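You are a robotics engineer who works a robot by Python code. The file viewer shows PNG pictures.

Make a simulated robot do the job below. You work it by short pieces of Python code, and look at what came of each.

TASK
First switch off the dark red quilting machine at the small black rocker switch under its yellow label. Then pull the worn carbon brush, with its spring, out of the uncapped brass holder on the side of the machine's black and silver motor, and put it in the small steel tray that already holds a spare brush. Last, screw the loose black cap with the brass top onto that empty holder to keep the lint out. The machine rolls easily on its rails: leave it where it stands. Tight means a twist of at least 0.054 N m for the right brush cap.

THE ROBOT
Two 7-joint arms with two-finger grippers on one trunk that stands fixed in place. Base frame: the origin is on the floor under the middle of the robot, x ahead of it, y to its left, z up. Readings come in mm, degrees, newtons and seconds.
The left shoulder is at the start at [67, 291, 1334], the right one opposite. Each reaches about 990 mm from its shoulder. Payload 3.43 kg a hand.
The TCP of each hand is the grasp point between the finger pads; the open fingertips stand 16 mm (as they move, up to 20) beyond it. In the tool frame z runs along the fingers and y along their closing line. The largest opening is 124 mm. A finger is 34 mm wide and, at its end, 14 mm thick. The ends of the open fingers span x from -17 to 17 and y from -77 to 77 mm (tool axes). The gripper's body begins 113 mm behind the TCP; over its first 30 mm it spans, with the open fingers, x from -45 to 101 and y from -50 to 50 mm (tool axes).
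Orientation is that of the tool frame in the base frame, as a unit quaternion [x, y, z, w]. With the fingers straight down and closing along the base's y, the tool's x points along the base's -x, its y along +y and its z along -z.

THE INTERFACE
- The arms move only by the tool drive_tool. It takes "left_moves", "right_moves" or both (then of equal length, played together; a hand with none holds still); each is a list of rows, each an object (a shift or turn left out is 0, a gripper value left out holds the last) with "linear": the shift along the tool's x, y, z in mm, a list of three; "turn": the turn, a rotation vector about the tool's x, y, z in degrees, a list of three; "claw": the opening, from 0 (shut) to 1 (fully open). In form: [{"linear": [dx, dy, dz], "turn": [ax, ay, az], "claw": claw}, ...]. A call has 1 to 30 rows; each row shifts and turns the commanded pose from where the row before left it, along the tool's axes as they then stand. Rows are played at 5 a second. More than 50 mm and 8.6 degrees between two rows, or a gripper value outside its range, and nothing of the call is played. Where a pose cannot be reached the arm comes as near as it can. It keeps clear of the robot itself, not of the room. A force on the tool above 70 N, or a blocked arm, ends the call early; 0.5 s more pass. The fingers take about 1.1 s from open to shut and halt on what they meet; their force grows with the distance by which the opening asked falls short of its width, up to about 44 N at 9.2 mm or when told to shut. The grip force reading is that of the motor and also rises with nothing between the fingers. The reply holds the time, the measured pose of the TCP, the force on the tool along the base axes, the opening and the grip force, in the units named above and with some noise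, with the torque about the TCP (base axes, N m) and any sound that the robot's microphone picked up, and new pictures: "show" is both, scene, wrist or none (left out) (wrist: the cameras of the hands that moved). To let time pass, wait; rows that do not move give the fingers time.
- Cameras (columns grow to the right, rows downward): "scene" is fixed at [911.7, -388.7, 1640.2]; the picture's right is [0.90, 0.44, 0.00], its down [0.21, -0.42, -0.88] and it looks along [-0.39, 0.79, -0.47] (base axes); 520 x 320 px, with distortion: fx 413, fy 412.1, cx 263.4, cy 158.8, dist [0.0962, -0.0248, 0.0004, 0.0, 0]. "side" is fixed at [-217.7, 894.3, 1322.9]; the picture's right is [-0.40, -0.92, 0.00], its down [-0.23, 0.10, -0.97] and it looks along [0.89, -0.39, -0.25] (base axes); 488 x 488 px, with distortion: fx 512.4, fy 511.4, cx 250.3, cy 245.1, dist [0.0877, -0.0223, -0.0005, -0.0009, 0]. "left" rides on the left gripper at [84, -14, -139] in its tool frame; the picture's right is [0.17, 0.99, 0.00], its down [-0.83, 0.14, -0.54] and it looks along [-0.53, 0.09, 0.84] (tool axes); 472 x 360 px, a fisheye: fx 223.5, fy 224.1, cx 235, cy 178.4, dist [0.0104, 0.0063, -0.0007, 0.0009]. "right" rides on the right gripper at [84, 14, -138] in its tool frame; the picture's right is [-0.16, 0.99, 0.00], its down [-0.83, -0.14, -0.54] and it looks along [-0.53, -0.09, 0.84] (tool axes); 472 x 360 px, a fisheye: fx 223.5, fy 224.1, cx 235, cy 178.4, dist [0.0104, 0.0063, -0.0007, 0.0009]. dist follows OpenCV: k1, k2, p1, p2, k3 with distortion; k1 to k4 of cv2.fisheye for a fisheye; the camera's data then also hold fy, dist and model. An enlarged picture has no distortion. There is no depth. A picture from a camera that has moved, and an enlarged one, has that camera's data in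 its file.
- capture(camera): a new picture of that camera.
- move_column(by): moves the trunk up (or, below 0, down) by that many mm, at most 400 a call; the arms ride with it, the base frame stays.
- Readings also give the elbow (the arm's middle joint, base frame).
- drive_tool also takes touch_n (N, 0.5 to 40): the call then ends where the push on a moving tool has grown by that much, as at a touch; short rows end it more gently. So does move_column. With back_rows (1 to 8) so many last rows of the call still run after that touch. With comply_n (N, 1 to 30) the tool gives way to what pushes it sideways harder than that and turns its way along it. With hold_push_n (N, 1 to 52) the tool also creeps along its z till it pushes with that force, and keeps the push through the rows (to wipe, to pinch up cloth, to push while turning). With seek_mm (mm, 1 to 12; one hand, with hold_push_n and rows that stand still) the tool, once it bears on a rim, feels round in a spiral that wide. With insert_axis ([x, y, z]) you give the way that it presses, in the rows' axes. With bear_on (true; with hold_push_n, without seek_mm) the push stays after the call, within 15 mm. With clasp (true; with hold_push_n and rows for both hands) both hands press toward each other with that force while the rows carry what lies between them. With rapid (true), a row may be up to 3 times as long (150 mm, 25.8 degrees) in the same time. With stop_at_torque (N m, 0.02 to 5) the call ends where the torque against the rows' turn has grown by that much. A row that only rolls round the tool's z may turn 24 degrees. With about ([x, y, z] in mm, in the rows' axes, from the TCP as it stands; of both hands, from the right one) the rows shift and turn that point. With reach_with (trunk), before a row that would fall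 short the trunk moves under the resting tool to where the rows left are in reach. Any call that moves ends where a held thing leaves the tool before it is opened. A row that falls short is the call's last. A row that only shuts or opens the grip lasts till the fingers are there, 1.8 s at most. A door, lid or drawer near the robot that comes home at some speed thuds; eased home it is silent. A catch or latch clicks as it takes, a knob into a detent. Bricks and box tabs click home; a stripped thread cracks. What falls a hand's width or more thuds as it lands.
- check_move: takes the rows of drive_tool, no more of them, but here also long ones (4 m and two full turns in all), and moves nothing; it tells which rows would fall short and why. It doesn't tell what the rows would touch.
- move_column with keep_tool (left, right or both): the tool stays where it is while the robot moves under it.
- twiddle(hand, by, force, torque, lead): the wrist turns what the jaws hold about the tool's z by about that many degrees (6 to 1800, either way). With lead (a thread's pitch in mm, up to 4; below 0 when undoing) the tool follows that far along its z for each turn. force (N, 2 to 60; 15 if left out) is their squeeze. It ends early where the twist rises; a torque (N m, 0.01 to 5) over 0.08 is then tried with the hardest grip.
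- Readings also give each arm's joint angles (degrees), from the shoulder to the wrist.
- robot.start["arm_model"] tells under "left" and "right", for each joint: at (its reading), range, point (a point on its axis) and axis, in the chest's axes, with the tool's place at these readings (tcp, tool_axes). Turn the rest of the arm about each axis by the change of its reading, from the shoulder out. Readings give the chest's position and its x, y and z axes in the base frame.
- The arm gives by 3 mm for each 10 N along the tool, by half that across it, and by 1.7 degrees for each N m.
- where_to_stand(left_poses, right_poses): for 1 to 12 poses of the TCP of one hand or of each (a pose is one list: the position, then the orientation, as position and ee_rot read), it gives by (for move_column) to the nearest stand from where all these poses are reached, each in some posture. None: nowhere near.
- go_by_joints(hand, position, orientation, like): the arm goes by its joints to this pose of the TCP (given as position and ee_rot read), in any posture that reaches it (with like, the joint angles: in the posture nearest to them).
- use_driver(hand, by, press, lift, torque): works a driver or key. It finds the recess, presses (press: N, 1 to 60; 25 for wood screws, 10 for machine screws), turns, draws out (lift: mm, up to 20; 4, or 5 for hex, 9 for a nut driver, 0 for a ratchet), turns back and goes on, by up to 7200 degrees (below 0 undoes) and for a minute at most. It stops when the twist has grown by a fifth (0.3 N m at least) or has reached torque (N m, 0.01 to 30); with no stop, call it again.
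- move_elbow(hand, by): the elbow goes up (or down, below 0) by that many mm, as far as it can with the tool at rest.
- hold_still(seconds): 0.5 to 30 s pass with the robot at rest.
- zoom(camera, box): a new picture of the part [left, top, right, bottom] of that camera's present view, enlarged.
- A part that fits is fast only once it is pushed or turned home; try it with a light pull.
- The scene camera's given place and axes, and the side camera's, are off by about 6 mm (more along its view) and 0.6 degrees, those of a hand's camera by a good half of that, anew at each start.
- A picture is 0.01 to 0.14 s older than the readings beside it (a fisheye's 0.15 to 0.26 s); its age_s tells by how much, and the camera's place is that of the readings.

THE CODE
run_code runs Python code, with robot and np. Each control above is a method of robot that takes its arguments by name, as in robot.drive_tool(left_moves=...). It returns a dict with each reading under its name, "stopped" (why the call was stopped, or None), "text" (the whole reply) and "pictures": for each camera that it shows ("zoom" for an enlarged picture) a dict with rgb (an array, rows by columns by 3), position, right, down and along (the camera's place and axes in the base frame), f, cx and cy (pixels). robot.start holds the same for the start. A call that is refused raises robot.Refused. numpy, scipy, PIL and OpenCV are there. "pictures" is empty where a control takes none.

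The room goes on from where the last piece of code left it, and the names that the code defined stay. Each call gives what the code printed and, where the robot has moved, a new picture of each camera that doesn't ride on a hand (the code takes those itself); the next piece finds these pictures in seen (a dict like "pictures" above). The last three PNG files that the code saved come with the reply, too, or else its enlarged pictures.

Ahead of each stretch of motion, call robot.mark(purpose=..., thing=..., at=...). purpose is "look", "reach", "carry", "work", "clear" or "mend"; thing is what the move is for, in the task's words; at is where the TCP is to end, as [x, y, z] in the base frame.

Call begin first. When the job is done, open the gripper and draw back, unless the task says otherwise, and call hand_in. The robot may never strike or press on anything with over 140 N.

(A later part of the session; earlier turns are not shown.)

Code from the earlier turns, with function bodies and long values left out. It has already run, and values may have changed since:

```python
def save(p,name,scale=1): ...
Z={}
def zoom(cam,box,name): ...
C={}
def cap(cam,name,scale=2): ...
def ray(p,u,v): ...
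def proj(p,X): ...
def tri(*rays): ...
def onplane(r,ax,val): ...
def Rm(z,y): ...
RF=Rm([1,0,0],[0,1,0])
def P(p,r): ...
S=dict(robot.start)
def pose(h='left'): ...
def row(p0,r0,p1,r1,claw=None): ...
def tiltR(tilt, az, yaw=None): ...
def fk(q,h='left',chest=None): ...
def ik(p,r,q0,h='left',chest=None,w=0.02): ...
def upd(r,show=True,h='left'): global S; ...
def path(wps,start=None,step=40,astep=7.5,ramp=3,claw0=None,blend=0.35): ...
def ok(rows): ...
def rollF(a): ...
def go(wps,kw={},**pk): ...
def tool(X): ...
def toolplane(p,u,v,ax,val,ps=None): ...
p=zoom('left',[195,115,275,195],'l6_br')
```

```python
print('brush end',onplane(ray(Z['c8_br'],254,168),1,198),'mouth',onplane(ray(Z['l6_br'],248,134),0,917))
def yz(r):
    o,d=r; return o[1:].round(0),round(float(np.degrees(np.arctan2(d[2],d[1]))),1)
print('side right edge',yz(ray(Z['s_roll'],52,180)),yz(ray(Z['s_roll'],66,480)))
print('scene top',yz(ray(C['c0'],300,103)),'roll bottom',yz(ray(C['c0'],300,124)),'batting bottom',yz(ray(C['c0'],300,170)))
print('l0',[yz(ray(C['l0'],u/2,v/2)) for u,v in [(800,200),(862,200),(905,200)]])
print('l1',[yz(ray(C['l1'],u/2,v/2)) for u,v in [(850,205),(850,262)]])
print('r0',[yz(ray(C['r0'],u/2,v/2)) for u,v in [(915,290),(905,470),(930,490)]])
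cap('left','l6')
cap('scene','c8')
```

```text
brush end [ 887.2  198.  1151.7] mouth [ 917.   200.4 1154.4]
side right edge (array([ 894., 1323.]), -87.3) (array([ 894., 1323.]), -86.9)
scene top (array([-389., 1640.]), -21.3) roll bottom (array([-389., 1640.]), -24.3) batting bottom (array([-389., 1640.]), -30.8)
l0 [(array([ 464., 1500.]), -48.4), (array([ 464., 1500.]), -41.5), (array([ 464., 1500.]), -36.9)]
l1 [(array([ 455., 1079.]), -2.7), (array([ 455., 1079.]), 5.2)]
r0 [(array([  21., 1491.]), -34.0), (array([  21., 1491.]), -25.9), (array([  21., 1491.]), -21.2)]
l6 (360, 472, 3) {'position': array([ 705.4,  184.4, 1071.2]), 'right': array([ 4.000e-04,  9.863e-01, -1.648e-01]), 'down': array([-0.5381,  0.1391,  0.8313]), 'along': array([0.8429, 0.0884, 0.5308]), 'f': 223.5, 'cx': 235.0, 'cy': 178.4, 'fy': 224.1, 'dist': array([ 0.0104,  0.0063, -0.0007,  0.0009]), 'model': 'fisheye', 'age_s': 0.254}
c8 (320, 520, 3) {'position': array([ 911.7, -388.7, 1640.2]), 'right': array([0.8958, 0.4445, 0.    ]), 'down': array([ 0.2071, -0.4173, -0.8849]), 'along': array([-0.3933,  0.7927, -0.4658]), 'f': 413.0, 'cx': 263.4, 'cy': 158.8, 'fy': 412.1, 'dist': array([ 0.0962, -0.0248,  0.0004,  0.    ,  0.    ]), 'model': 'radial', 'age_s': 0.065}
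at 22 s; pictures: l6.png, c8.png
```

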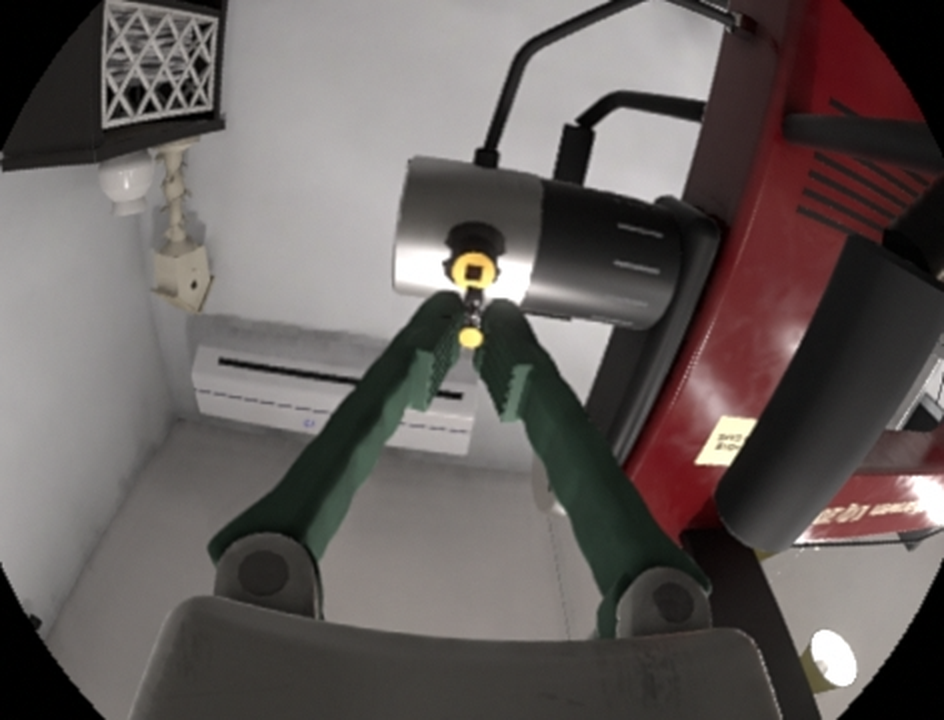

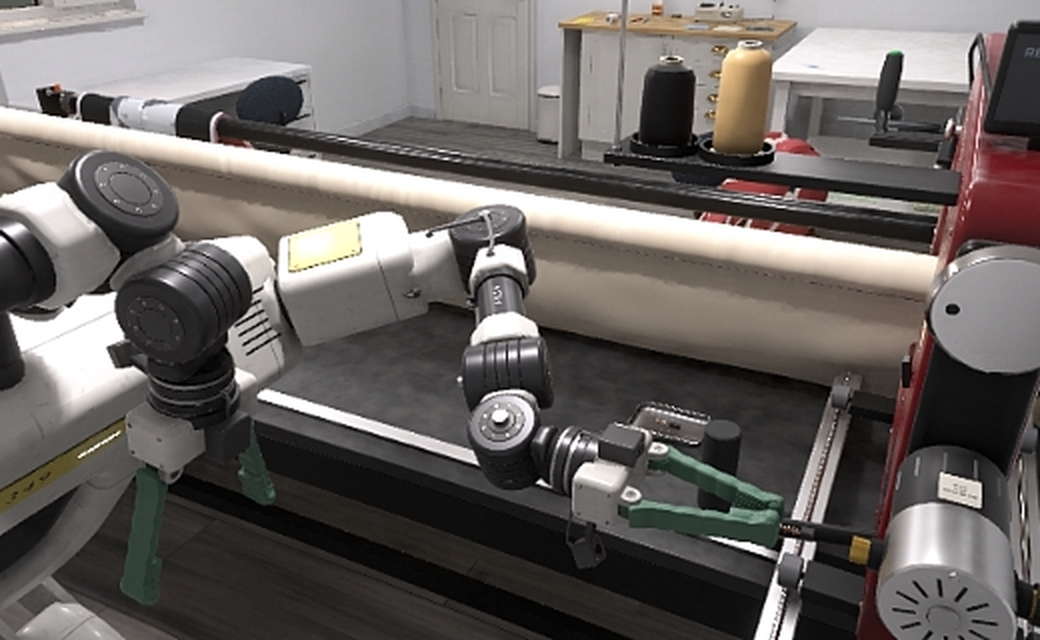

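```python
def seg(X,a,b):
    a=np.array(a,float);b=np.array(b,float);t=np.clip((X-a)@(b-a)/((b-a)@(b-a)),0,1);return np.linalg.norm(X-a-t[:,None]*(b-a),axis=1)
def box(X,lo,hi):
    d=np.maximum(np.array(lo)-X,X-np.array(hi));return np.linalg.norm(np.maximum(d,0),axis=1)+np.minimum(d.max(1),0)
def obst(X):
    return dict(handle=np.minimum(seg(X,[788,295,1060],[788,295,1160])-20,np.minimum(seg(X,[788,295,1060],[880,300,1020]),seg(X,[880,300,1020],[940,369,1033]))-15),
      shelf=np.minimum(box(X,[595,430,1372],[940,522,1505]),box(X,[600,438,1372],[616,452,1900])),
      body=box(X,[940,320,900],[1080,1500,1430]),motor=seg(X,[992,190,1154],[992,330,1154])-52,
      rail=box(X,[850,280,800],[940,1100,915]),table=box(X,[-800,440,700],[2000,1500,802]),roll=box(X,[-800,905,800],[2000,1100,1125]))
def gpts(gap=30,extra=[]):
    L=[]
    for z in np.linspace(-100,17,9):
        hw=np.interp(z,[-100,17],[55,gap/2+15])
        L+=[[x,y*hw,z] for x in(-17,17) for y in(-1,0,1)]
    L+=[[x,y,z] for x in(-45,0,30) for y in(-50,0,50) for z in(-113,-140,-170,-200)]
    L+=[[x,y,z] for x in(60,101) for y in(-35,8) for z in(-120,-140,-170)]
    return np.array(L+list(extra),float)
def clear(ps,gap=30,extra=[],arm=True,chest=None,q=None):
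    G=gpts(gap,extra);best={};q=np.array(S['left_joint angles']) if q is None else q
    for i,(p,r) in enumerate(ps):
        for k,v in obst(p+r.apply(G)).items():
            if v.min()<best.get(k,(1e9,))[0]: best[k]=(round(v.min()),i)
        if arm:
            q,e=ik(p,r,q,chest=chest);J=fk(q,chest=chest)[2]
            A=np.vstack([J[a]+(J[a+1]-J[a])*t for a in range(2,6) for t in np.linspace(0,1,5)])
            for k,v in obst(A).items():
                if v.min()-55<best.get('arm_'+k,(1e9,))[0]: best['arm_'+k]=(round(v.min()-55),i)
    return {k:v for k,v in best.items() if v[0]<150},q.round(0)
RT=tiltR(33,10)
W=[([790,199,1153],tiltR(80,0)),([685,235,1135],tiltR(52,0)),([590,680,1020],tiltR(35,10)),([585,774,900],RT)]
rows,ps=path(W,blend=0.45)
rows2,ps2=path([([595,776,842],RT)],start=ps[-1])
print(len(rows),ok(rows+rows2));print(clear(ps+ps2,8,[[0,0,44]]))
```

```text
23 every row is in reach
({'handle': (37, 0), 'shelf': (118, 8), 'body': (137, 0), 'motor': (64, 0), 'table': (3, 26), 'roll': (82, 26), 'arm_handle': (100, 0), 'arm_shelf': (110, 10), 'arm_table': (144, 26), 'arm_roll': (92, 26)}, array([-41.,  93.,  72.,  79., -52.,   0.,  93.]))
at 22 s; pictures: scene, side
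```

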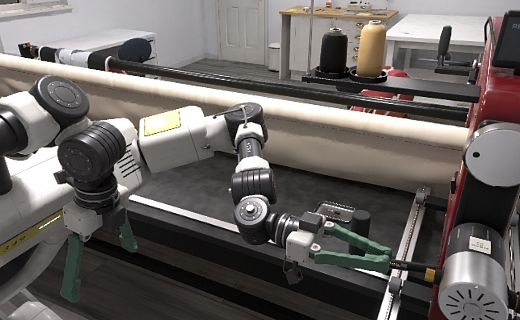

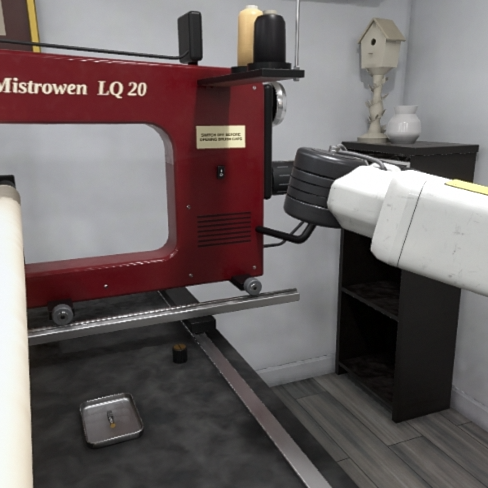

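```python
RT=tiltR(33,18)
W=[([790,199,1153],tiltR(80,0)),([685,235,1135],tiltR(52,0)),([585,690,1010],tiltR(35,18)),([588,773,885],RT)]
rows,ps=path(W,blend=0.45);print(clear(ps,8,[[0,0,44]]))
robot.mark(purpose='carry',thing='worn carbon brush, to the small steel tray',at=[596,775,841])
r=go(W,blend=0.45)
p=cap('left','l7')
u,v=proj(p,[600,797,805]);print(u,v)
zoom('left',[int(u-70),int(v-70),int(u+70),int(v+70)],'l7_tray')
zoom('scene',[300,170,380,230],'c9_tray')
```

```text
({'handle': (37, 0), 'shelf': (123, 8), 'body': (137, 0), 'motor': (64, 0), 'table': (46, 22), 'roll': (92, 22), 'arm_handle': (100, 0), 'arm_shelf': (113, 10), 'arm_roll': (109, 22)}, array([-33.,  92.,  72.,  84., -61.,  -7., 102.]))
t 27.1 stopped: None
   position [588.8, 773.6, 884.2];   ee_rot [-0.149, 0.947, 0.045, 0.282];   contact_force [-0.3, 0.0, 0.4];   moment [0.01, 0.04, -0.01];   finger_gap 7.4;   grasp_force 36.0;   joint angles [-0.8, 92.5, 38.3, 84.1, -59.2, -5.6, 102.2];   elbow [144.4, 675.4, 1148.4];
   ["left joints allow a turn about the tool's z of: [270.0, -70.0]"]
l7 (360, 472, 3) {'position': array([453.1, 715. , 957.6]), 'right': array([-0.4338,  0.8964, -0.0908]), 'down': array([0.3392, 0.2558, 0.9053]), 'along': array([ 0.8347,  0.3619, -0.415 ]), 'f': 223.5, 'cx': 235.0, 'cy': 178.4, 'fy': 224.1, 'dist': array([ 0.0104,  0.0063, -0.0007,  0.0009]), 'model': 'fisheye', 'age_s': 0.247}
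258.6857050826505 110.7315334234194
l7_tray (472, 472, 3) {'position': array([453.1, 715. , 957.6]), 'right': array([-0.4338,  0.8964, -0.0908]), 'down': array([0.3392, 0.2558, 0.9053]), 'along': array([ 0.8347,  0.3619, -0.415 ]), 'f': 618.5, 'cx': 154.0, 'cy': 467.2, 'age_s': 0.247}
c9_tray (321, 520, 3) {'position': array([ 911.7, -388.7, 1640.2]), 'right': array([0.8958, 0.4445, 0.    ]), 'down': array([ 0.2071, -0.4173, -0.8849]), 'along': array([-0.3933,  0.7927, -0.4658]), 'f': 2208.2, 'cx': -147.0, 'cy': -59.4, 'age_s': 0.091}
at 27 s; pictures: scene, side, l7.png, l7_tray.png, c9_tray.png
```

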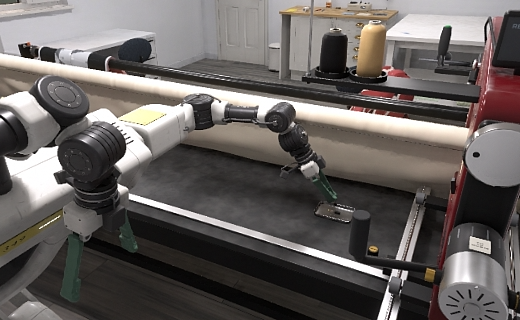

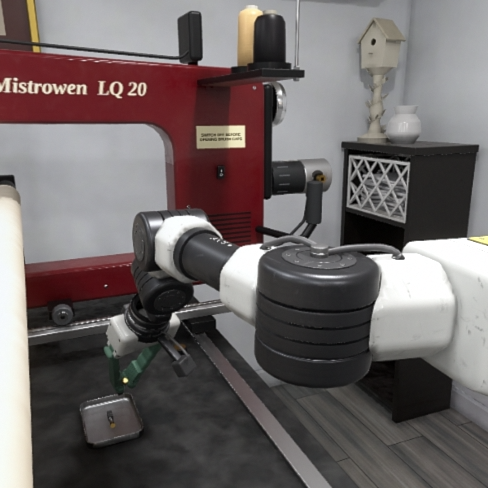

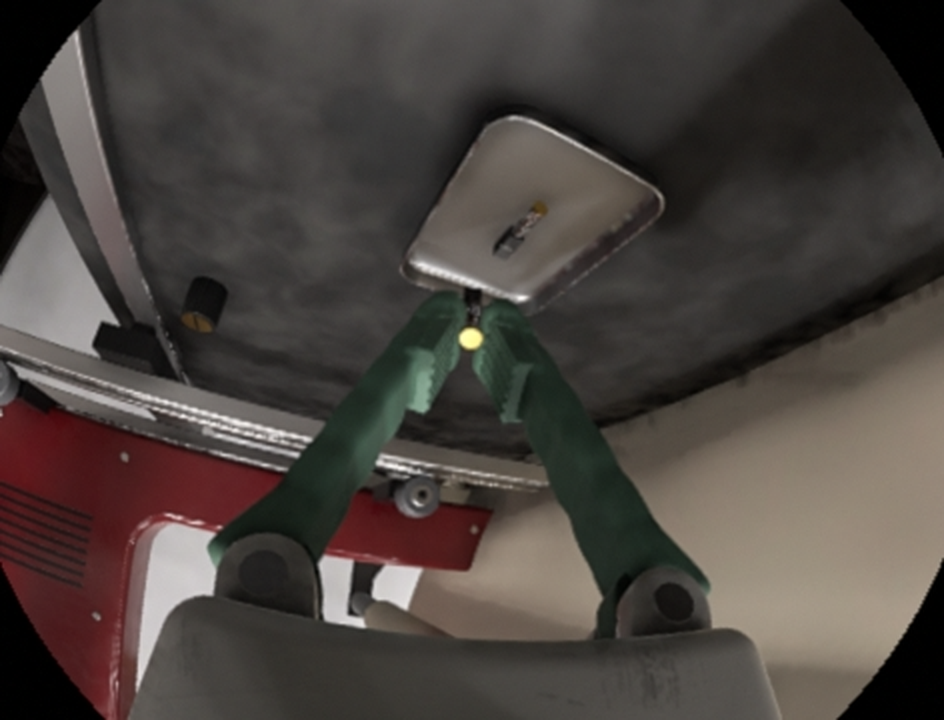

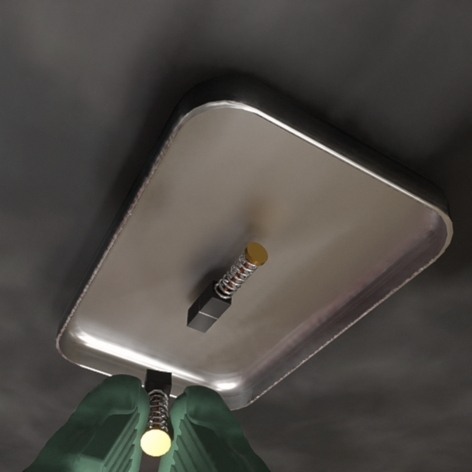

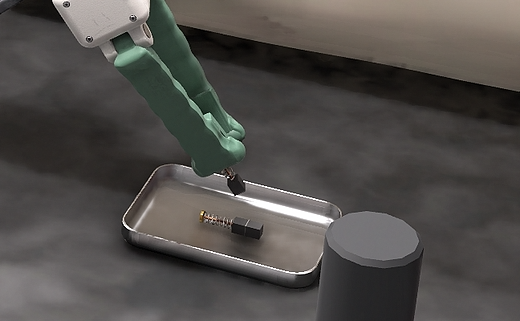

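```python
p=Z['l7_tray']
print('spare disc',tri(ray(p,256,253),ray(Z['l_cap'],347,154)),tri(ray(p,256,253),ray(Z['c_tray'],142,73),ray(Z['s_tray'],245,273),ray(Z['l_cap'],347,154),ray(Z['r_cap'],287,185)))
for z in (805,):
    print(onplane(ray(p,256,253),2,z),onplane(ray(p,196,329),2,z+4))
print('rim',[onplane(ray(p,u,v),2,816) for u,v in[(150,178),(90,290),(330,148),(400,288),(110,375)]])
print('brush tip in scene',proj(Z['c9_tray'],pose()[0]+pose()[1].apply([0,0,43])))
u,v=proj(C['l7'],[772,630,815])
zoom('left',[int(u-25),int(v-25),int(u+25),int(v+25)],'l7_cap')
zoom('side',[70,355,165,450],'s7_tray')
print('brush tip in side',proj(Z['s7_tray'],pose()[0]+pose()[1].apply([0,0,43])),'disc',proj(Z['s7_tray'],pose()[0]+pose()[1].apply([0,0,3])))
zoom('side',[305,160,340,195],'s7_holder')
```

```text
spare disc (array([583.6, 801.4, 807.5]), [1.2, 1.2]) (array([582.5, 799.3, 805.6]), [2.2, 8.8, 1.9, 4.1, 3.9])
[585.6 801.4 805. ] [627.  802.1 809. ]
rim [array([567.9, 755. , 816. ]), array([619.7, 756.7, 816. ]), array([536.7, 790.6, 816. ]), array([565. , 842.9, 816. ]), array([665.4, 782.7, 816. ])]
brush tip in scene [244.39741162 175.64194025]
l7_cap (472, 472, 3) {'position': array([453.1, 715. , 957.6]), 'right': array([-0.4338,  0.8964, -0.0908]), 'down': array([0.3392, 0.2558, 0.9053]), 'along': array([ 0.8347,  0.3619, -0.415 ]), 'f': 1356.7, 'cx': 1196.8, 'cy': 452.9, 'age_s': 0.247}
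s7_tray (488, 488, 3) {'position': array([-217.7,  894.3, 1322.9]), 'right': array([-0.4003, -0.9164,  0.    ]), 'down': array([-0.2315,  0.1011, -0.9676]), 'along': array([ 0.8867, -0.3873, -0.2526]), 'f': 2668.8, 'cx': 925.2, 'cy': -565.7, 'age_s': 0.1}
brush tip in side [248.62940028 194.31294359] disc [274.18833503 129.18271079]
s7_holder (488, 488, 3) {'position': array([-217.7,  894.3, 1322.9]), 'right': array([-0.4003, -0.9164,  0.    ]), 'down': array([-0.2315,  0.1011, -0.9676]), 'along': array([ 0.8867, -0.3873, -0.2526]), 'f': 7145.8, 'cx': -759.9, 'cy': 1185.4, 'age_s': 0.1}
at 27 s; pictures: l7_cap.png, s7_tray.png, s7_holder.png
```

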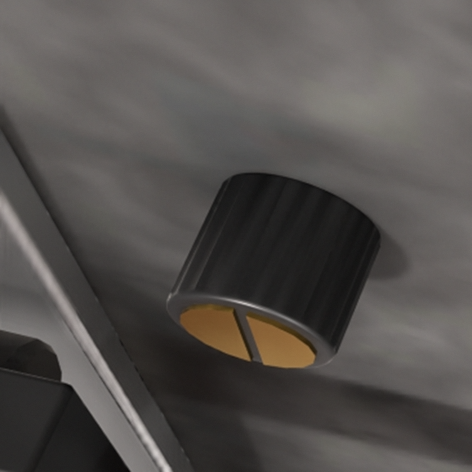

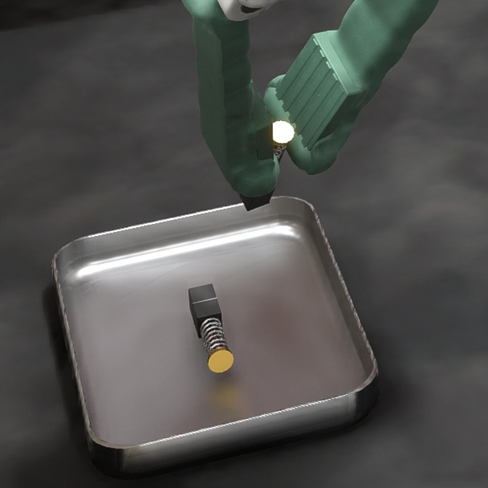

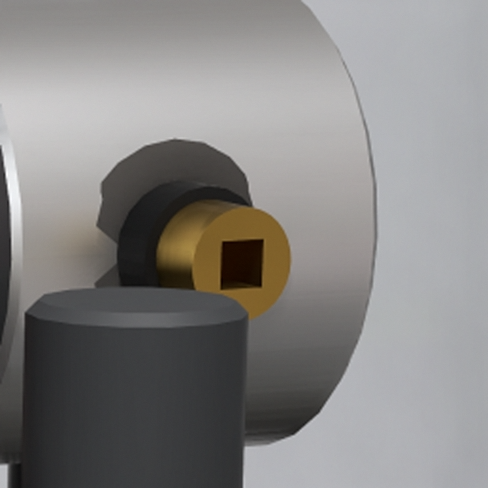

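```python
rows,ps=path([([596,777,848],RT)],step=16,ramp=2)
r=upd(robot.drive_tool(left_moves=rows))
dn=RT.inv().apply([0,0,-1])
r=upd(robot.drive_tool(left_moves=[{'linear':(dn*d).tolist()} for d in [2,2,1.5,1.5,1,1,1,1]],touch_n=2))
zoom('side',[70,365,165,460],'s8_tray')
zoom('left',[185,90,315,220],'l8_tray')
zoom('scene',[305,185,365,230],'c10_tray')
```

```text
t 28.4 stopped: None
   position [595.0, 777.4, 848.8];   ee_rot [-0.149, 0.947, 0.044, 0.281];   contact_force [0.2, -0.1, -0.4];   moment [0.02, 0.03, -0.04];   finger_gap 7.4;   grasp_force 35.7;   joint angles [-5.8, 94.6, 34.4, 82.5, -50.7, -3.6, 103.7];   elbow [156.3, 674.4, 1155.7];
   ["left joints allow a turn about the tool's z of: [330.0, -70.0]"]
t 30.4 stopped: stopped in row 8 (left hand): the force on the tool changed by as much as was asked; the commanded pose now lies on the row's line, as far along as the tool got
   position [595.6, 776.3, 841.4];   ee_rot [-0.149, 0.947, 0.044, 0.281];   contact_force [-0.7, 0.2, 1.4];   moment [0.03, 0.01, 0.01];   finger_gap 7.4;   grasp_force 35.8;   joint angles [-6.6, 94.7, 33.7, 82.7, -49.2, -3.5, 104.1];   elbow [159.7, 674.8, 1154.7];
   ["left joints allow a turn about the tool's z of: [330.0, -70.0]", "stopped in row 8 (left hand): the force on the tool changed by as much as was asked; the commanded pose now lies on the row's line, as far along as the tool got"]
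s8_tray (488, 488, 3) {'position': array([-217.7,  894.3, 1322.9]), 'right': array([-0.4003, -0.9164,  0.    ]), 'down': array([-0.2315,  0.1011, -0.9676]), 'along': array([ 0.8867, -0.3873, -0.2526]), 'f': 2668.8, 'cx': 924.7, 'cy': -616.2, 'age_s': 0.077}
l8_tray (472, 472, 3) {'position': array([460. , 716.6, 912.1]), 'right': array([-0.4342,  0.8963, -0.09  ]), 'down': array([0.3411, 0.2562, 0.9045]), 'along': array([ 0.8338,  0.362 , -0.417 ]), 'f': 744.2, 'cx': 178.1, 'cy': 324.5, 'age_s': 0.224}
c10_tray (321, 520, 3) {'position': array([ 911.7, -388.7, 1640.2]), 'right': array([0.8958, 0.4445, 0.    ]), 'down': array([ 0.2071, -0.4173, -0.8849]), 'along': array([-0.3933,  0.7927, -0.4658]), 'f': 2950.8, 'cx': -249.1, 'cy': -186.8, 'age_s': 0.068}
at 30 s; pictures: scene, side, s8_tray.png, l8_tray.png, c10_tray.png
```

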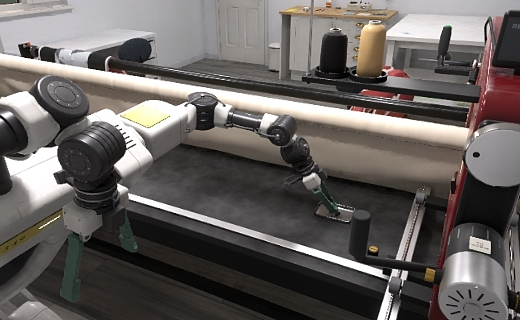

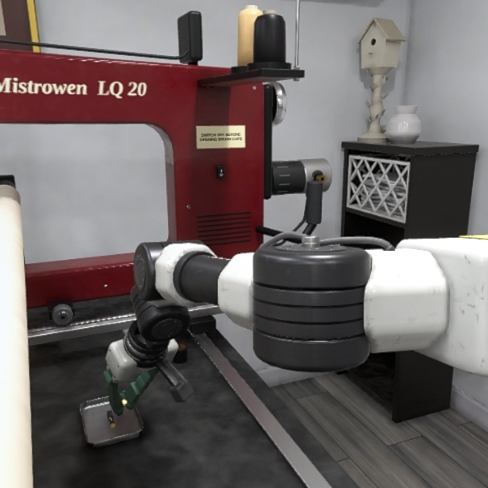

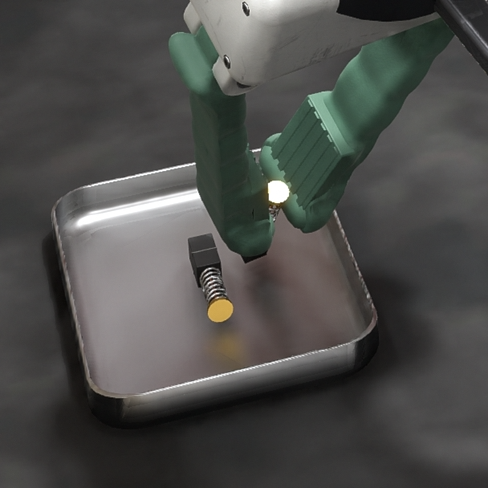

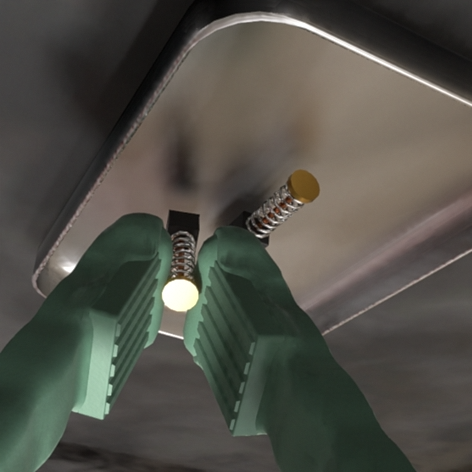

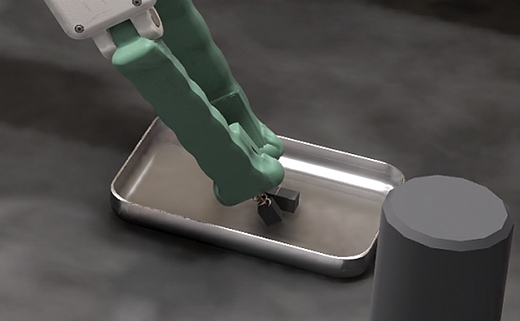

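```python
print('cap top',tri(ray(Z['l7_cap'],248,337),ray(Z['l_cap'],95,330)),tri(ray(Z['l7_cap'],248,337),ray(Z['c_tray'],343,245),ray(Z['s_cap'],237,166),ray(Z['l_cap'],95,330),ray(Z['r_cap'],98,351)))
CAP=np.array([773,632,831.])
for tilt in [0,2,4,6,8,10,14]:
    for yaw in [27,-63]:
        Rc=tiltR(tilt,27,yaw)
        rows,ps=path([([610,760,900],tiltR(28,20)),([765,630,895],Rc),(CAP,Rc)])
        print(tilt,yaw,len(rows),ok(rows)[:200],'|',robot.where_to_stand(left_poses=[P(CAP,Rc)])['text'])
```

```text
cap top (array([771.9, 633.4, 835. ]), [1.0, 1.0]) (array([772.6, 630.4, 831.5]), [3.0, 6.2, 3.1, 5.0, 2.1])
0 27 11 left hand would fall short: row 7, 8, 9, 10 (row 7: joint 2 at its end (1 is at the shoulder); short by 5.0 mm and 1.0 degrees; the last pose is in reach with the trunk moved by -50.0 mm; with reach_w | by: None
0 -63 17 left hand would fall short: row 13, 14, 15 (row 13: joint 2 at its end (1 is at the shoulder); short by 17.0 mm and 7.0 degrees; the last pose is in reach with the trunk moved by -50.0 mm; with reach_ | by: None
2 27 11 left hand would fall short: row 8, 9, 11 (row 8: joint 2 at its end (1 is at the shoulder); short by 34.0 mm and 4.0 degrees; the last pose is in reach with the trunk moved by -50.0 mm; with reach_wit | by: None
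2 -63 17 left hand would fall short: row 13, 14, 15 (row 13: joint 2 at its end (1 is at the shoulder); short by 15.0 mm and 6.0 degrees; the last pose is in reach with the trunk moved by -50.0 mm; with reach_ | by: None
4 27 11 left hand would fall short: row 8, 9, 11 (row 8: joint 2 at its end (1 is at the shoulder); short by 27.0 mm and 3.0 degrees; another posture of the arm reaches the last pose; with reach_with the robo | by: -200.0
4 -63 17 left hand would fall short: row 13, 14, 15 (row 13: joint 2 at its end (1 is at the shoulder); short by 10.0 mm and 4.0 degrees; another posture of the arm reaches the last pose; with reach_with the r | by: -200.0
6 27 11 left hand would fall short: row 8, 9, 11 (row 8: joint 2 at its end (1 is at the shoulder); short by 20.0 mm and 2.0 degrees; another posture of the arm reaches the last pose; with reach_with the robo | by: -200.0
6 -63 17 left hand would fall short: row 13, 14, 15 (row 13: joint 2 at its end (1 is at the shoulder); short by 4.0 mm and 1.0 degrees; another posture of the arm reaches the last pose; with reach_with the ro | by: -200.0
8 27 11 left hand would fall short: row 8, 9, 11 (row 8: joint 2 at its end (1 is at the shoulder); short by 12.0 mm and 1.0 degrees; another posture of the arm reaches the last pose; with reach_with the robo | by: -200.0
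8 -63 17 left hand would fall short: row 14, 15 (row 14: joint 2 at its end (1 is at the shoulder); short by 15.0 mm and 6.0 degrees; another posture of the arm reaches the last pose; with reach_with the robot | by: -200.0
10 27 11 left hand would fall short: row 8, 9, 11 (row 8: joint 2 at its end (1 is at the shoulder); short by 3.0 mm and 0.0 degrees; another posture of the arm reaches the last pose; with reach_with the robot | by: -200.0
10 -63 17 left hand would fall short: row 14, 15 (row 14: joint 2 at its end (1 is at the shoulder); short by 6.0 mm and 2.0 degrees; another posture of the arm reaches the last pose; with reach_with the robot  | by: -200.0
14 27 11 every row is in reach | by: -200.0
14 -63 17 every row is in reach | by: -200.0
at 30 s; pictures: scene, side
```

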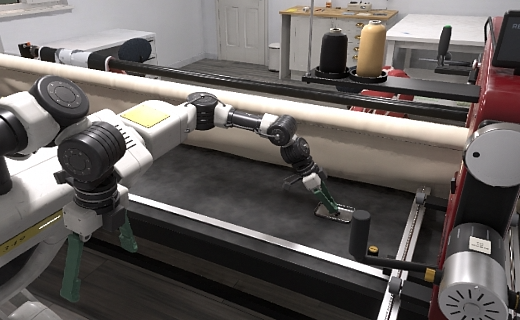

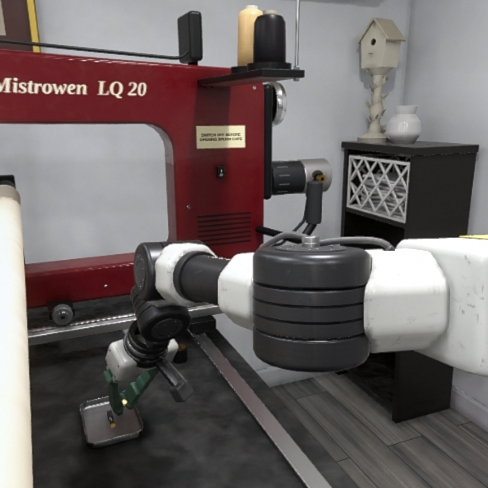

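```python
def chest_at(dz):
    a=np.radians(np.interp(-dz,[0,100,200],[36.2,41,45.5]));x=np.interp(-dz,[0,100,200],[88.6,100,108])
    return (np.array([x,0.3,1150.2+dz*0.97]),np.array([[np.cos(a),0,-np.sin(a)],[0,1,0],[np.sin(a),0,np.cos(a)]]))
for dz in [0,-50,-100,-150,-200]:
    ch=chest_at(dz)
    for z in [831,875]:
        out=[]
        for q0 in [[-20,145,40,30,-60,40,100],[130,30,-90,30,0,80,0],[140,30,-140,30,-60,40,100],[110,30,-30,30,70,40,-50]]:
            q,e=ik(np.array([773,632,z]),tiltR(0,27),q0,chest=ch,w=0.003);out.append((q.round(0).astype(int).tolist(),round(e,1)))
        print(dz,z,*out)
```

```text
0 831 ([-39, 147, 22, 38, -43, 51, 141], np.float64(44.3)) ([121, 36, -147, 2, 84, 115, -103], np.float64(129.6)) ([132, 28, -147, 20, -63, 50, 123], np.float64(40.5)) ([116, 27, 5, 10, 0, -89, 0], np.float64(7.5))
0 875 ([-35, 147, 22, 39, -49, 51, 137], np.float64(47.0)) ([124, 36, -147, 2, 84, 115, -104], np.float64(113.7)) ([137, 28, -147, 21, -67, 50, 119], np.float64(43.6)) ([119, 27, 3, 10, 0, -93, 0], np.float64(5.7))
-50 831 ([-32, 147, 22, 39, -50, 51, 136], np.float64(44.3)) ([127, 36, -147, 2, 84, 115, -104], np.float64(108.1)) ([140, 28, -147, 22, -69, 50, 119], np.float64(41.1)) ([122, 27, 3, 10, 0, -94, 0], np.float64(2.1))
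-50 875 ([-28, 147, 23, 40, -55, 51, 133], np.float64(49.4)) ([130, 37, -147, 2, 84, 115, -104], np.float64(97.0)) ([144, 28, -147, 23, -73, 49, 116], np.float64(46.2)) ([126, 27, 1, 10, 0, -97, 0], np.float64(2.5))
-100 831 ([-25, 147, 23, 40, -57, 52, 132], np.float64(47.1)) ([132, 37, -147, 2, 84, 115, -104], np.float64(92.2)) ([147, 28, -147, 23, -74, 49, 115], np.float64(44.1)) ([130, 26, -1, 8, 10, -97, -9], np.float64(0.0))
-100 875 ([-21, 147, 24, 41, -62, 51, 128], np.float64(54.5)) ([135, 37, -147, 2, 84, 115, -104], np.float64(87.6)) ([151, 28, -147, 24, -78, 48, 112], np.float64(51.0)) ([133, 27, -1, 10, 0, -101, 0], np.float64(1.8))
-150 831 ([-18, 147, 24, 41, -63, 51, 127], np.float64(53.4)) ([138, 37, -147, 2, 84, 115, -104], np.float64(85.1)) ([154, 28, -147, 24, -79, 48, 112], np.float64(50.1)) ([136, 27, -2, 9, 4, -101, -4], np.float64(0.0))
-150 875 ([-14, 147, 26, 40, -69, 49, 123], np.float64(62.9)) ([141, 37, -147, 2, 84, 115, -104], np.float64(87.7)) ([158, 28, -147, 24, -83, 47, 109], np.float64(58.9)) ([139, 27, -3, 10, 0, -105, -1], np.float64(4.7))
-200 831 ([-12, 147, 26, 40, -70, 49, 122], np.float64(62.1)) ([144, 38, -147, 2, 84, 115, -104], np.float64(86.4)) ([161, 28, -147, 25, -83, 47, 109], np.float64(58.2)) ([142, 27, -3, 10, 0, -105, -1], np.float64(3.1))
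-200 875 ([-9, 147, 30, 39, -77, 46, 118], np.float64(73.4)) ([147, 38, -147, 2, 82, 115, -106], np.float64(95.0)) ([166, 29, -147, 28, -84, 45, 110], np.float64(69.1)) ([146, 27, -5, 10, 0, -108, -1], np.float64(10.1))
at 30 s; pictures: none, as the robot has not moved
```

```python
RC=tiltR(13,27)
PRE=CAP-RC.apply([0,0,42])
W=[([596,772,885],tiltR(31,18),0.16),(PRE,RC,0.42)]
rows,ps=path(W,claw0=0.14,step=35);rows2,ps2=path([(CAP,RC)],start=ps[-1])
print(ok(rows+rows2),clear(ps+ps2,50))
robot.mark(purpose='clear',thing='worn carbon brush',at=[596,776,841])
r=upd(robot.drive_tool(left_moves=[{'claw':0.14},{}]))
zoom('side',[70,365,165,460],'s9_tray')
zoom('left',[185,90,315,220],'l9_tray')
```

```text
left hand would fall short: row 12, 13 (row 12: joint 2 at its end (1 is at the shoulder); short by 5.0 mm and 0.0 degrees; another posture of the arm reaches the last pose; with reach_with the robot looks for a place from which the rows are in reach) ({'body': (128, 12), 'rail': (41, 12), 'table': (9, 12), 'roll': (84, 0), 'arm_shelf': (131, 8), 'arm_rail': (99, 12), 'arm_roll': (106, 0)}, array([-41., 147.,  34.,  36., -52.,  37., 133.]))
t 31.2 stopped: None
   position [595.4, 776.3, 841.0];   ee_rot [-0.149, 0.947, 0.044, 0.281];   contact_force [-0.3, 0.4, 0.5];   moment [0.0, 0.01, -0.02];   finger_gap 16.9;   grasp_force 0.1;   joint angles [-6.6, 94.6, 33.7, 82.7, -49.2, -3.6, 104.0];   elbow [159.7, 674.8, 1154.7];
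   ["left joints allow a turn about the tool's z of: [330.0, -70.0]"]
s9_tray (488, 488, 3) {'position': array([-217.7,  894.3, 1322.9]), 'right': array([-0.4003, -0.9164,  0.    ]), 'down': array([-0.2315,  0.1011, -0.9676]), 'along': array([ 0.8867, -0.3873, -0.2526]), 'f': 2668.8, 'cx': 924.7, 'cy': -616.2, 'age_s': 0.08}
l9_tray (472, 472, 3) {'position': array([459.8, 716.7, 911.7]), 'right': array([-0.4341,  0.8964, -0.0899]), 'down': array([0.3411, 0.256 , 0.9045]), 'along': array([ 0.8338,  0.362 , -0.417 ]), 'f': 744.2, 'cx': 178.1, 'cy': 324.5, 'age_s': 0.227}
at 31 s; pictures: scene, side, s9_tray.png, l9_tray.png
```

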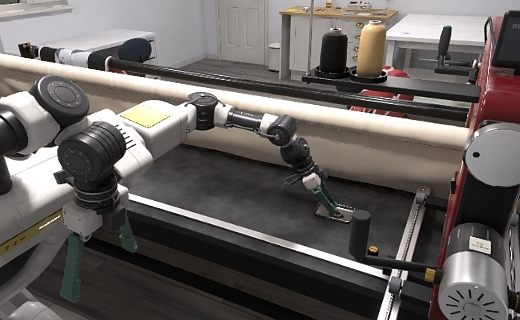

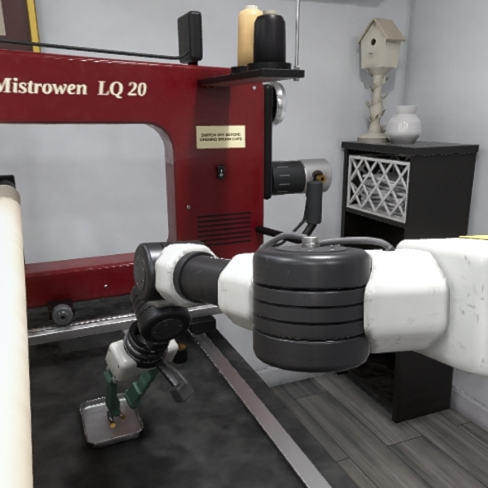

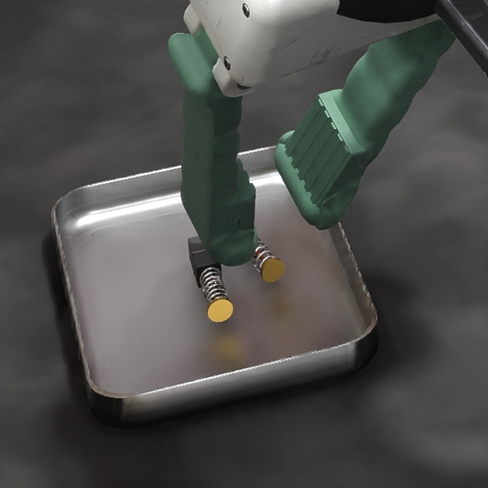

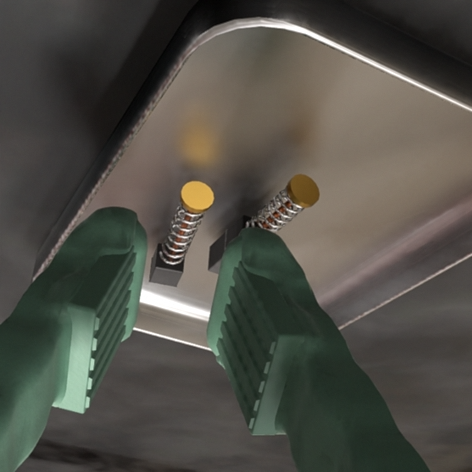

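```python
for t in [14,15,16]:
  for az in [10,18,27]:
    RC=tiltR(t,az)
    PRE=CAP-RC.apply([0,0,42])
    W=[([596,772,885],tiltR(31,18),0.16),(PRE,RC,0.42)]
    G=CAP+[0,0,-11]-RC.apply([0,0,11])
    rows,ps=path(W,claw0=0.14,step=35);rows2,ps2=path([(G,RC)],start=ps[-1],step=15,ramp=2);rows3,ps3=path([(G+[4,2,0],RC)],start=ps2[-1],step=15,ramp=2)
    print(t,az,len(rows),len(rows2),ok(rows+rows2+rows3)[:130])
```

```text
14 10 10 5 every row is in reach
14 18 10 5 every row is in reach
14 27 10 5 every row is in reach
15 10 10 5 every row is in reach
15 18 10 5 every row is in reach
15 27 10 5 every row is in reach
16 10 10 5 every row is in reach
16 18 10 5 every row is in reach
16 27 10 5 every row is in reach
at 31 s; pictures: scene, side
```

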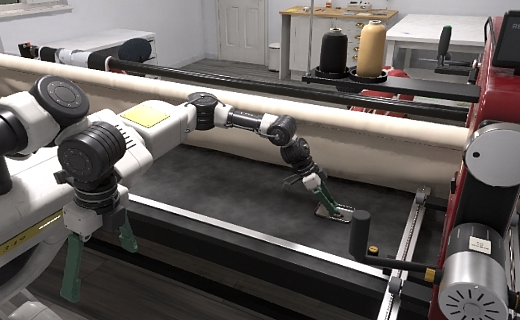

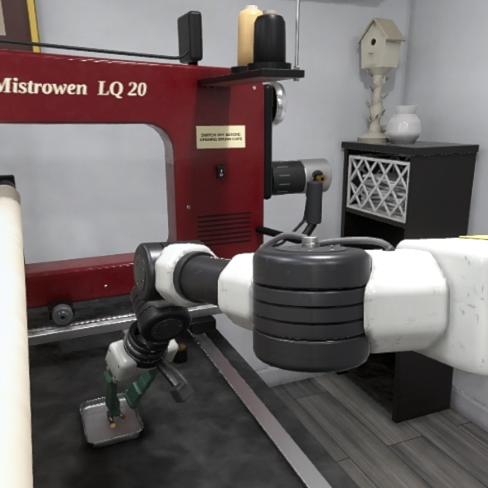

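```python
RC=tiltR(14,18)
G=CAP+[0,0,-11]-RC.apply([0,0,11])
PRE=G-RC.apply([0,0,38])
W=[([598,772,888],tiltR(31,18),0.16),(PRE,RC,0.42)]
robot.mark(purpose='reach',thing='loose black cap with the brass top',at=G.round(0).tolist())
r=go(W,claw0=0.14,step=35,blend=0.4)
p=cap('left','l10')
u,v=proj(p,CAP+[0,0,-12]);print(u,v)
zoom('left',[int(u-40),int(v-35),int(u+40),int(v+45)],'l10_cap')
zoom('side',[150,305,210,365],'s10_cap')
```

```text
t 33.7 stopped: None
   position [762.6, 629.4, 867.2];   ee_rot [-0.158, 0.98, 0.018, 0.117];   contact_force [0.4, 0.5, -0.3];   moment [0.07, 0.0, -0.02];   finger_gap 51.9;   grasp_force 0.1;   joint angles [-35.1, 143.1, 36.2, 42.8, -55.4, 34.1, 123.5];   elbow [417.1, 507.6, 1210.8];
   ["left joints allow a turn about the tool's z of: [310.0, -80.0]"]
l10 (360, 472, 3) {'position': array([658.6, 580.5, 983.8]), 'right': array([-0.4629,  0.8854, -0.0399]), 'down': array([0.602 , 0.3472, 0.7191]), 'along': array([ 0.6506,  0.3089, -0.6938]), 'f': 223.5, 'cx': 235.0, 'cy': 178.4, 'fy': 224.1, 'dist': array([ 0.0104,  0.0063, -0.0007,  0.0009]), 'model': 'fisheye', 'age_s': 0.245}
234.1524724851795 143.89453560203037
l10_cap (472, 472, 3) {'position': array([658.6, 580.5, 983.8]), 'right': array([-0.4629,  0.8854, -0.0399]), 'down': array([0.602 , 0.3472, 0.7191]), 'along': array([ 0.6506,  0.3089, -0.6938]), 'f': 1263.5, 'cx': 242.0, 'cy': 415.6, 'age_s': 0.245}
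s10_cap (488, 488, 3) {'position': array([-217.7,  894.3, 1322.9]), 'right': array([-0.4003, -0.9164,  0.    ]), 'down': array([-0.2315,  0.1011, -0.9676]), 'along': array([ 0.8867, -0.3873, -0.2526]), 'f': 4184.6, 'cx': 814.8, 'cy': -488.1, 'age_s': 0.098}
at 34 s; pictures: scene, side, l10.png, l10_cap.png, s10_cap.png
```

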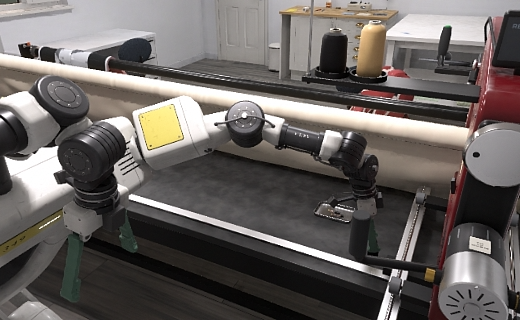

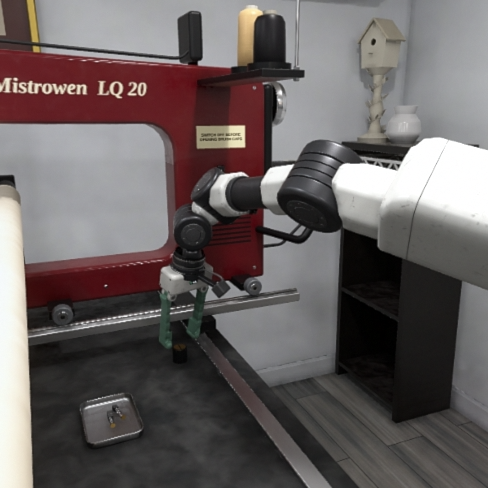

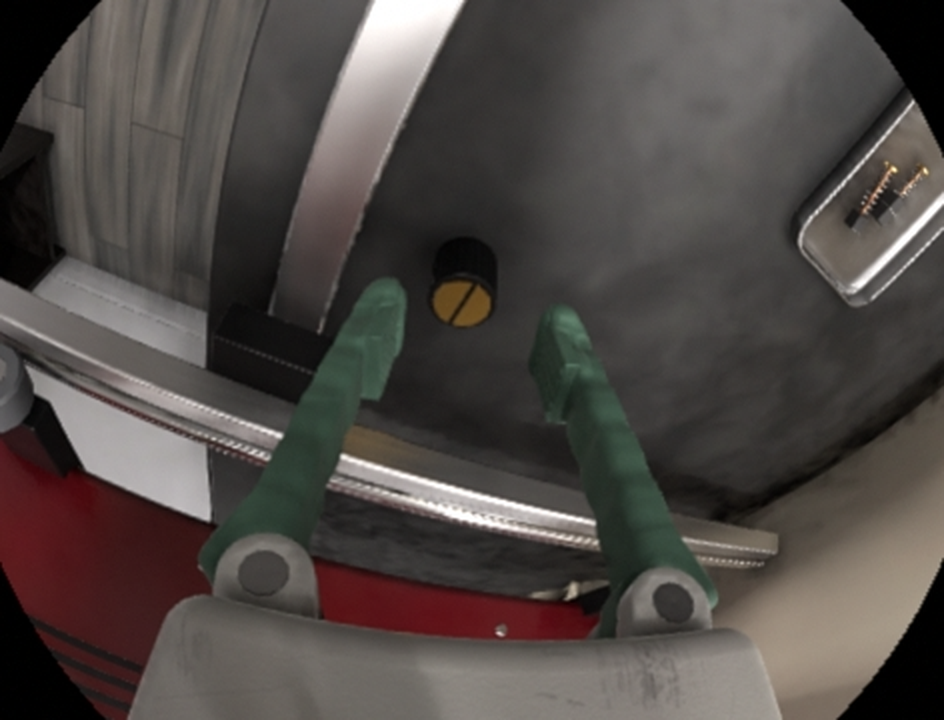

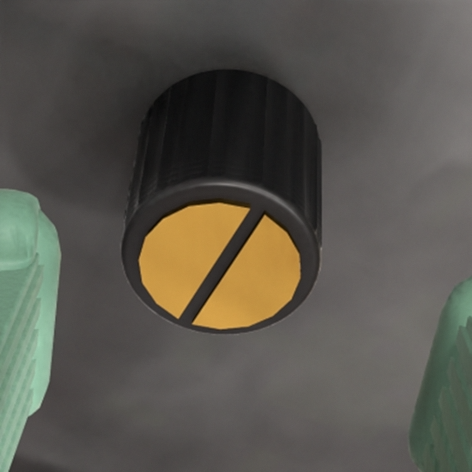

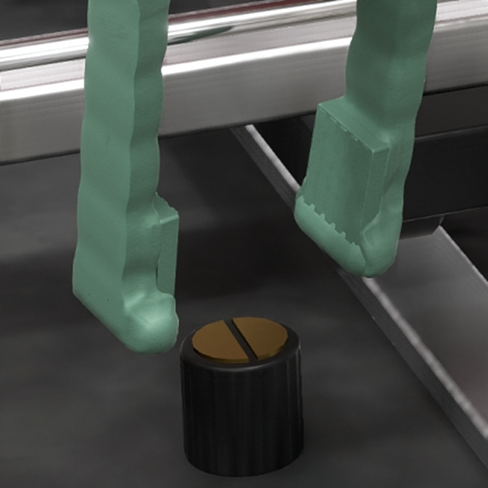

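```python
p=Z['l10_cap']
print('top',tri(ray(p,220,266),ray(Z['l7_cap'],248,337)),tri(ray(p,220,266),ray(Z['c_tray'],343,245)),tri(ray(p,220,266),ray(Z['s_cap'],237,166)))
for z in (831,833,835):
    a,b=onplane(ray(p,121,245),2,z-3),onplane(ray(p,321,268),2,z-3)
    print(z,onplane(ray(p,220,266),2,z),'dia',np.linalg.norm(a-b),'brass',np.linalg.norm(onplane(ray(p,139,257),2,z)-onplane(ray(p,301,276),2,z)))
print('bottom near edge',[onplane(ray(p,232,69),2,z) for z in (800,802,804)])
pp,rr=pose()
for t in [[0,26,11],[0,-26,11]]: print(proj(Z['s10_cap'],pp+rr.apply(t)).round(0),proj(p,pp+rr.apply(t)).round(0))
```

```text
top (array([773.9, 630.8, 832.6]), [1.4, 1.4]) (array([773.5, 629. , 827.7]), [2.9, 2.9]) (array([771. , 628.5, 834. ]), [0.7, 0.7])
831 [773.9 630.1 831. ] dia 31.626096818924708 brass 25.351331325987637
833 [772.4 629.4 833. ] dia 31.27427057502696 brass 25.035374972226876
835 [770.9 628.8 835. ] dia 30.865028754238963 brass 24.71942555966866
bottom near edge [array([759.5, 623.1, 800. ]), array([758.4, 622.7, 802. ]), array([757.3, 622.2, 804. ])]
[150. 296.] [425. 368.]
[316. 239.] [ 51. 313.]
at 34 s; pictures: none, as the robot has not moved
```

```python
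CAP=np.array([772.8,630.0,832.5])
G=CAP+[0,0,-12]-RC.apply([0,0,11])
r=go([(G,RC)],step=15,ramp=2)
zoom('left',[195,120,275,200],'l11_cap')
r=upd(robot.drive_tool(left_moves=[{'claw':24.5/124},{}]))
PG=pose()
zoom('left',[195,120,275,200],'l12_cap')
zoom('side',[150,315,210,375],'s12_cap')
```

```text
t 35.1 stopped: None
   position [770.4, 628.9, 831.7];   ee_rot [-0.155, 0.98, 0.018, 0.121];   contact_force [0.2, -0.4, 0.3];   moment [0.02, 0.01, 0.03];   finger_gap 51.9;   grasp_force 0.0;   joint angles [-39.8, 143.8, 37.1, 40.3, -51.7, 33.5, 124.5];   elbow [425.6, 506.2, 1188.7];
   ["left joints allow a turn about the tool's z of: [310.0, -80.0]"]
l11_cap (472, 472, 3) {'position': array([664.2, 580. , 945.8]), 'right': array([-0.4552,  0.8895, -0.0398]), 'down': array([0.6   , 0.3395, 0.7243]), 'along': array([ 0.6578,  0.3058, -0.6883]), 'f': 1277.1, 'cx': 235.8, 'cy': 345.5, 'age_s': 0.232}
t 36.1 stopped: None
   position [770.3, 628.9, 831.7];   ee_rot [-0.155, 0.98, 0.018, 0.121];   contact_force [-0.6, -0.1, 0.7];   moment [-0.02, 0.01, 0.0];   finger_gap 30.8;   grasp_force 23.8;   joint angles [-39.8, 143.8, 37.1, 40.3, -51.7, 33.5, 124.5];   elbow [425.6, 506.2, 1188.7];
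   ["left joints allow a turn about the tool's z of: [310.0, -80.0]"]
l12_cap (472, 472, 3) {'position': array([664.2, 580. , 945.8]), 'right': array([-0.4551,  0.8896, -0.0396]), 'down': array([0.6   , 0.3393, 0.7244]), 'along': array([ 0.6579,  0.3059, -0.6882]), 'f': 1277.1, 'cx': 235.8, 'cy': 345.5, 'age_s': 0.236}
s12_cap (488, 488, 3) {'position': array([-217.7,  894.3, 1322.9]), 'right': array([-0.4003, -0.9164,  0.    ]), 'down': array([-0.2315,  0.1011, -0.9676]), 'along': array([ 0.8867, -0.3873, -0.2526]), 'f': 4184.6, 'cx': 814.8, 'cy': -569.0, 'age_s': 0.089}
at 36 s; pictures: scene, side, l11_cap.png, l12_cap.png, s12_cap.png
```

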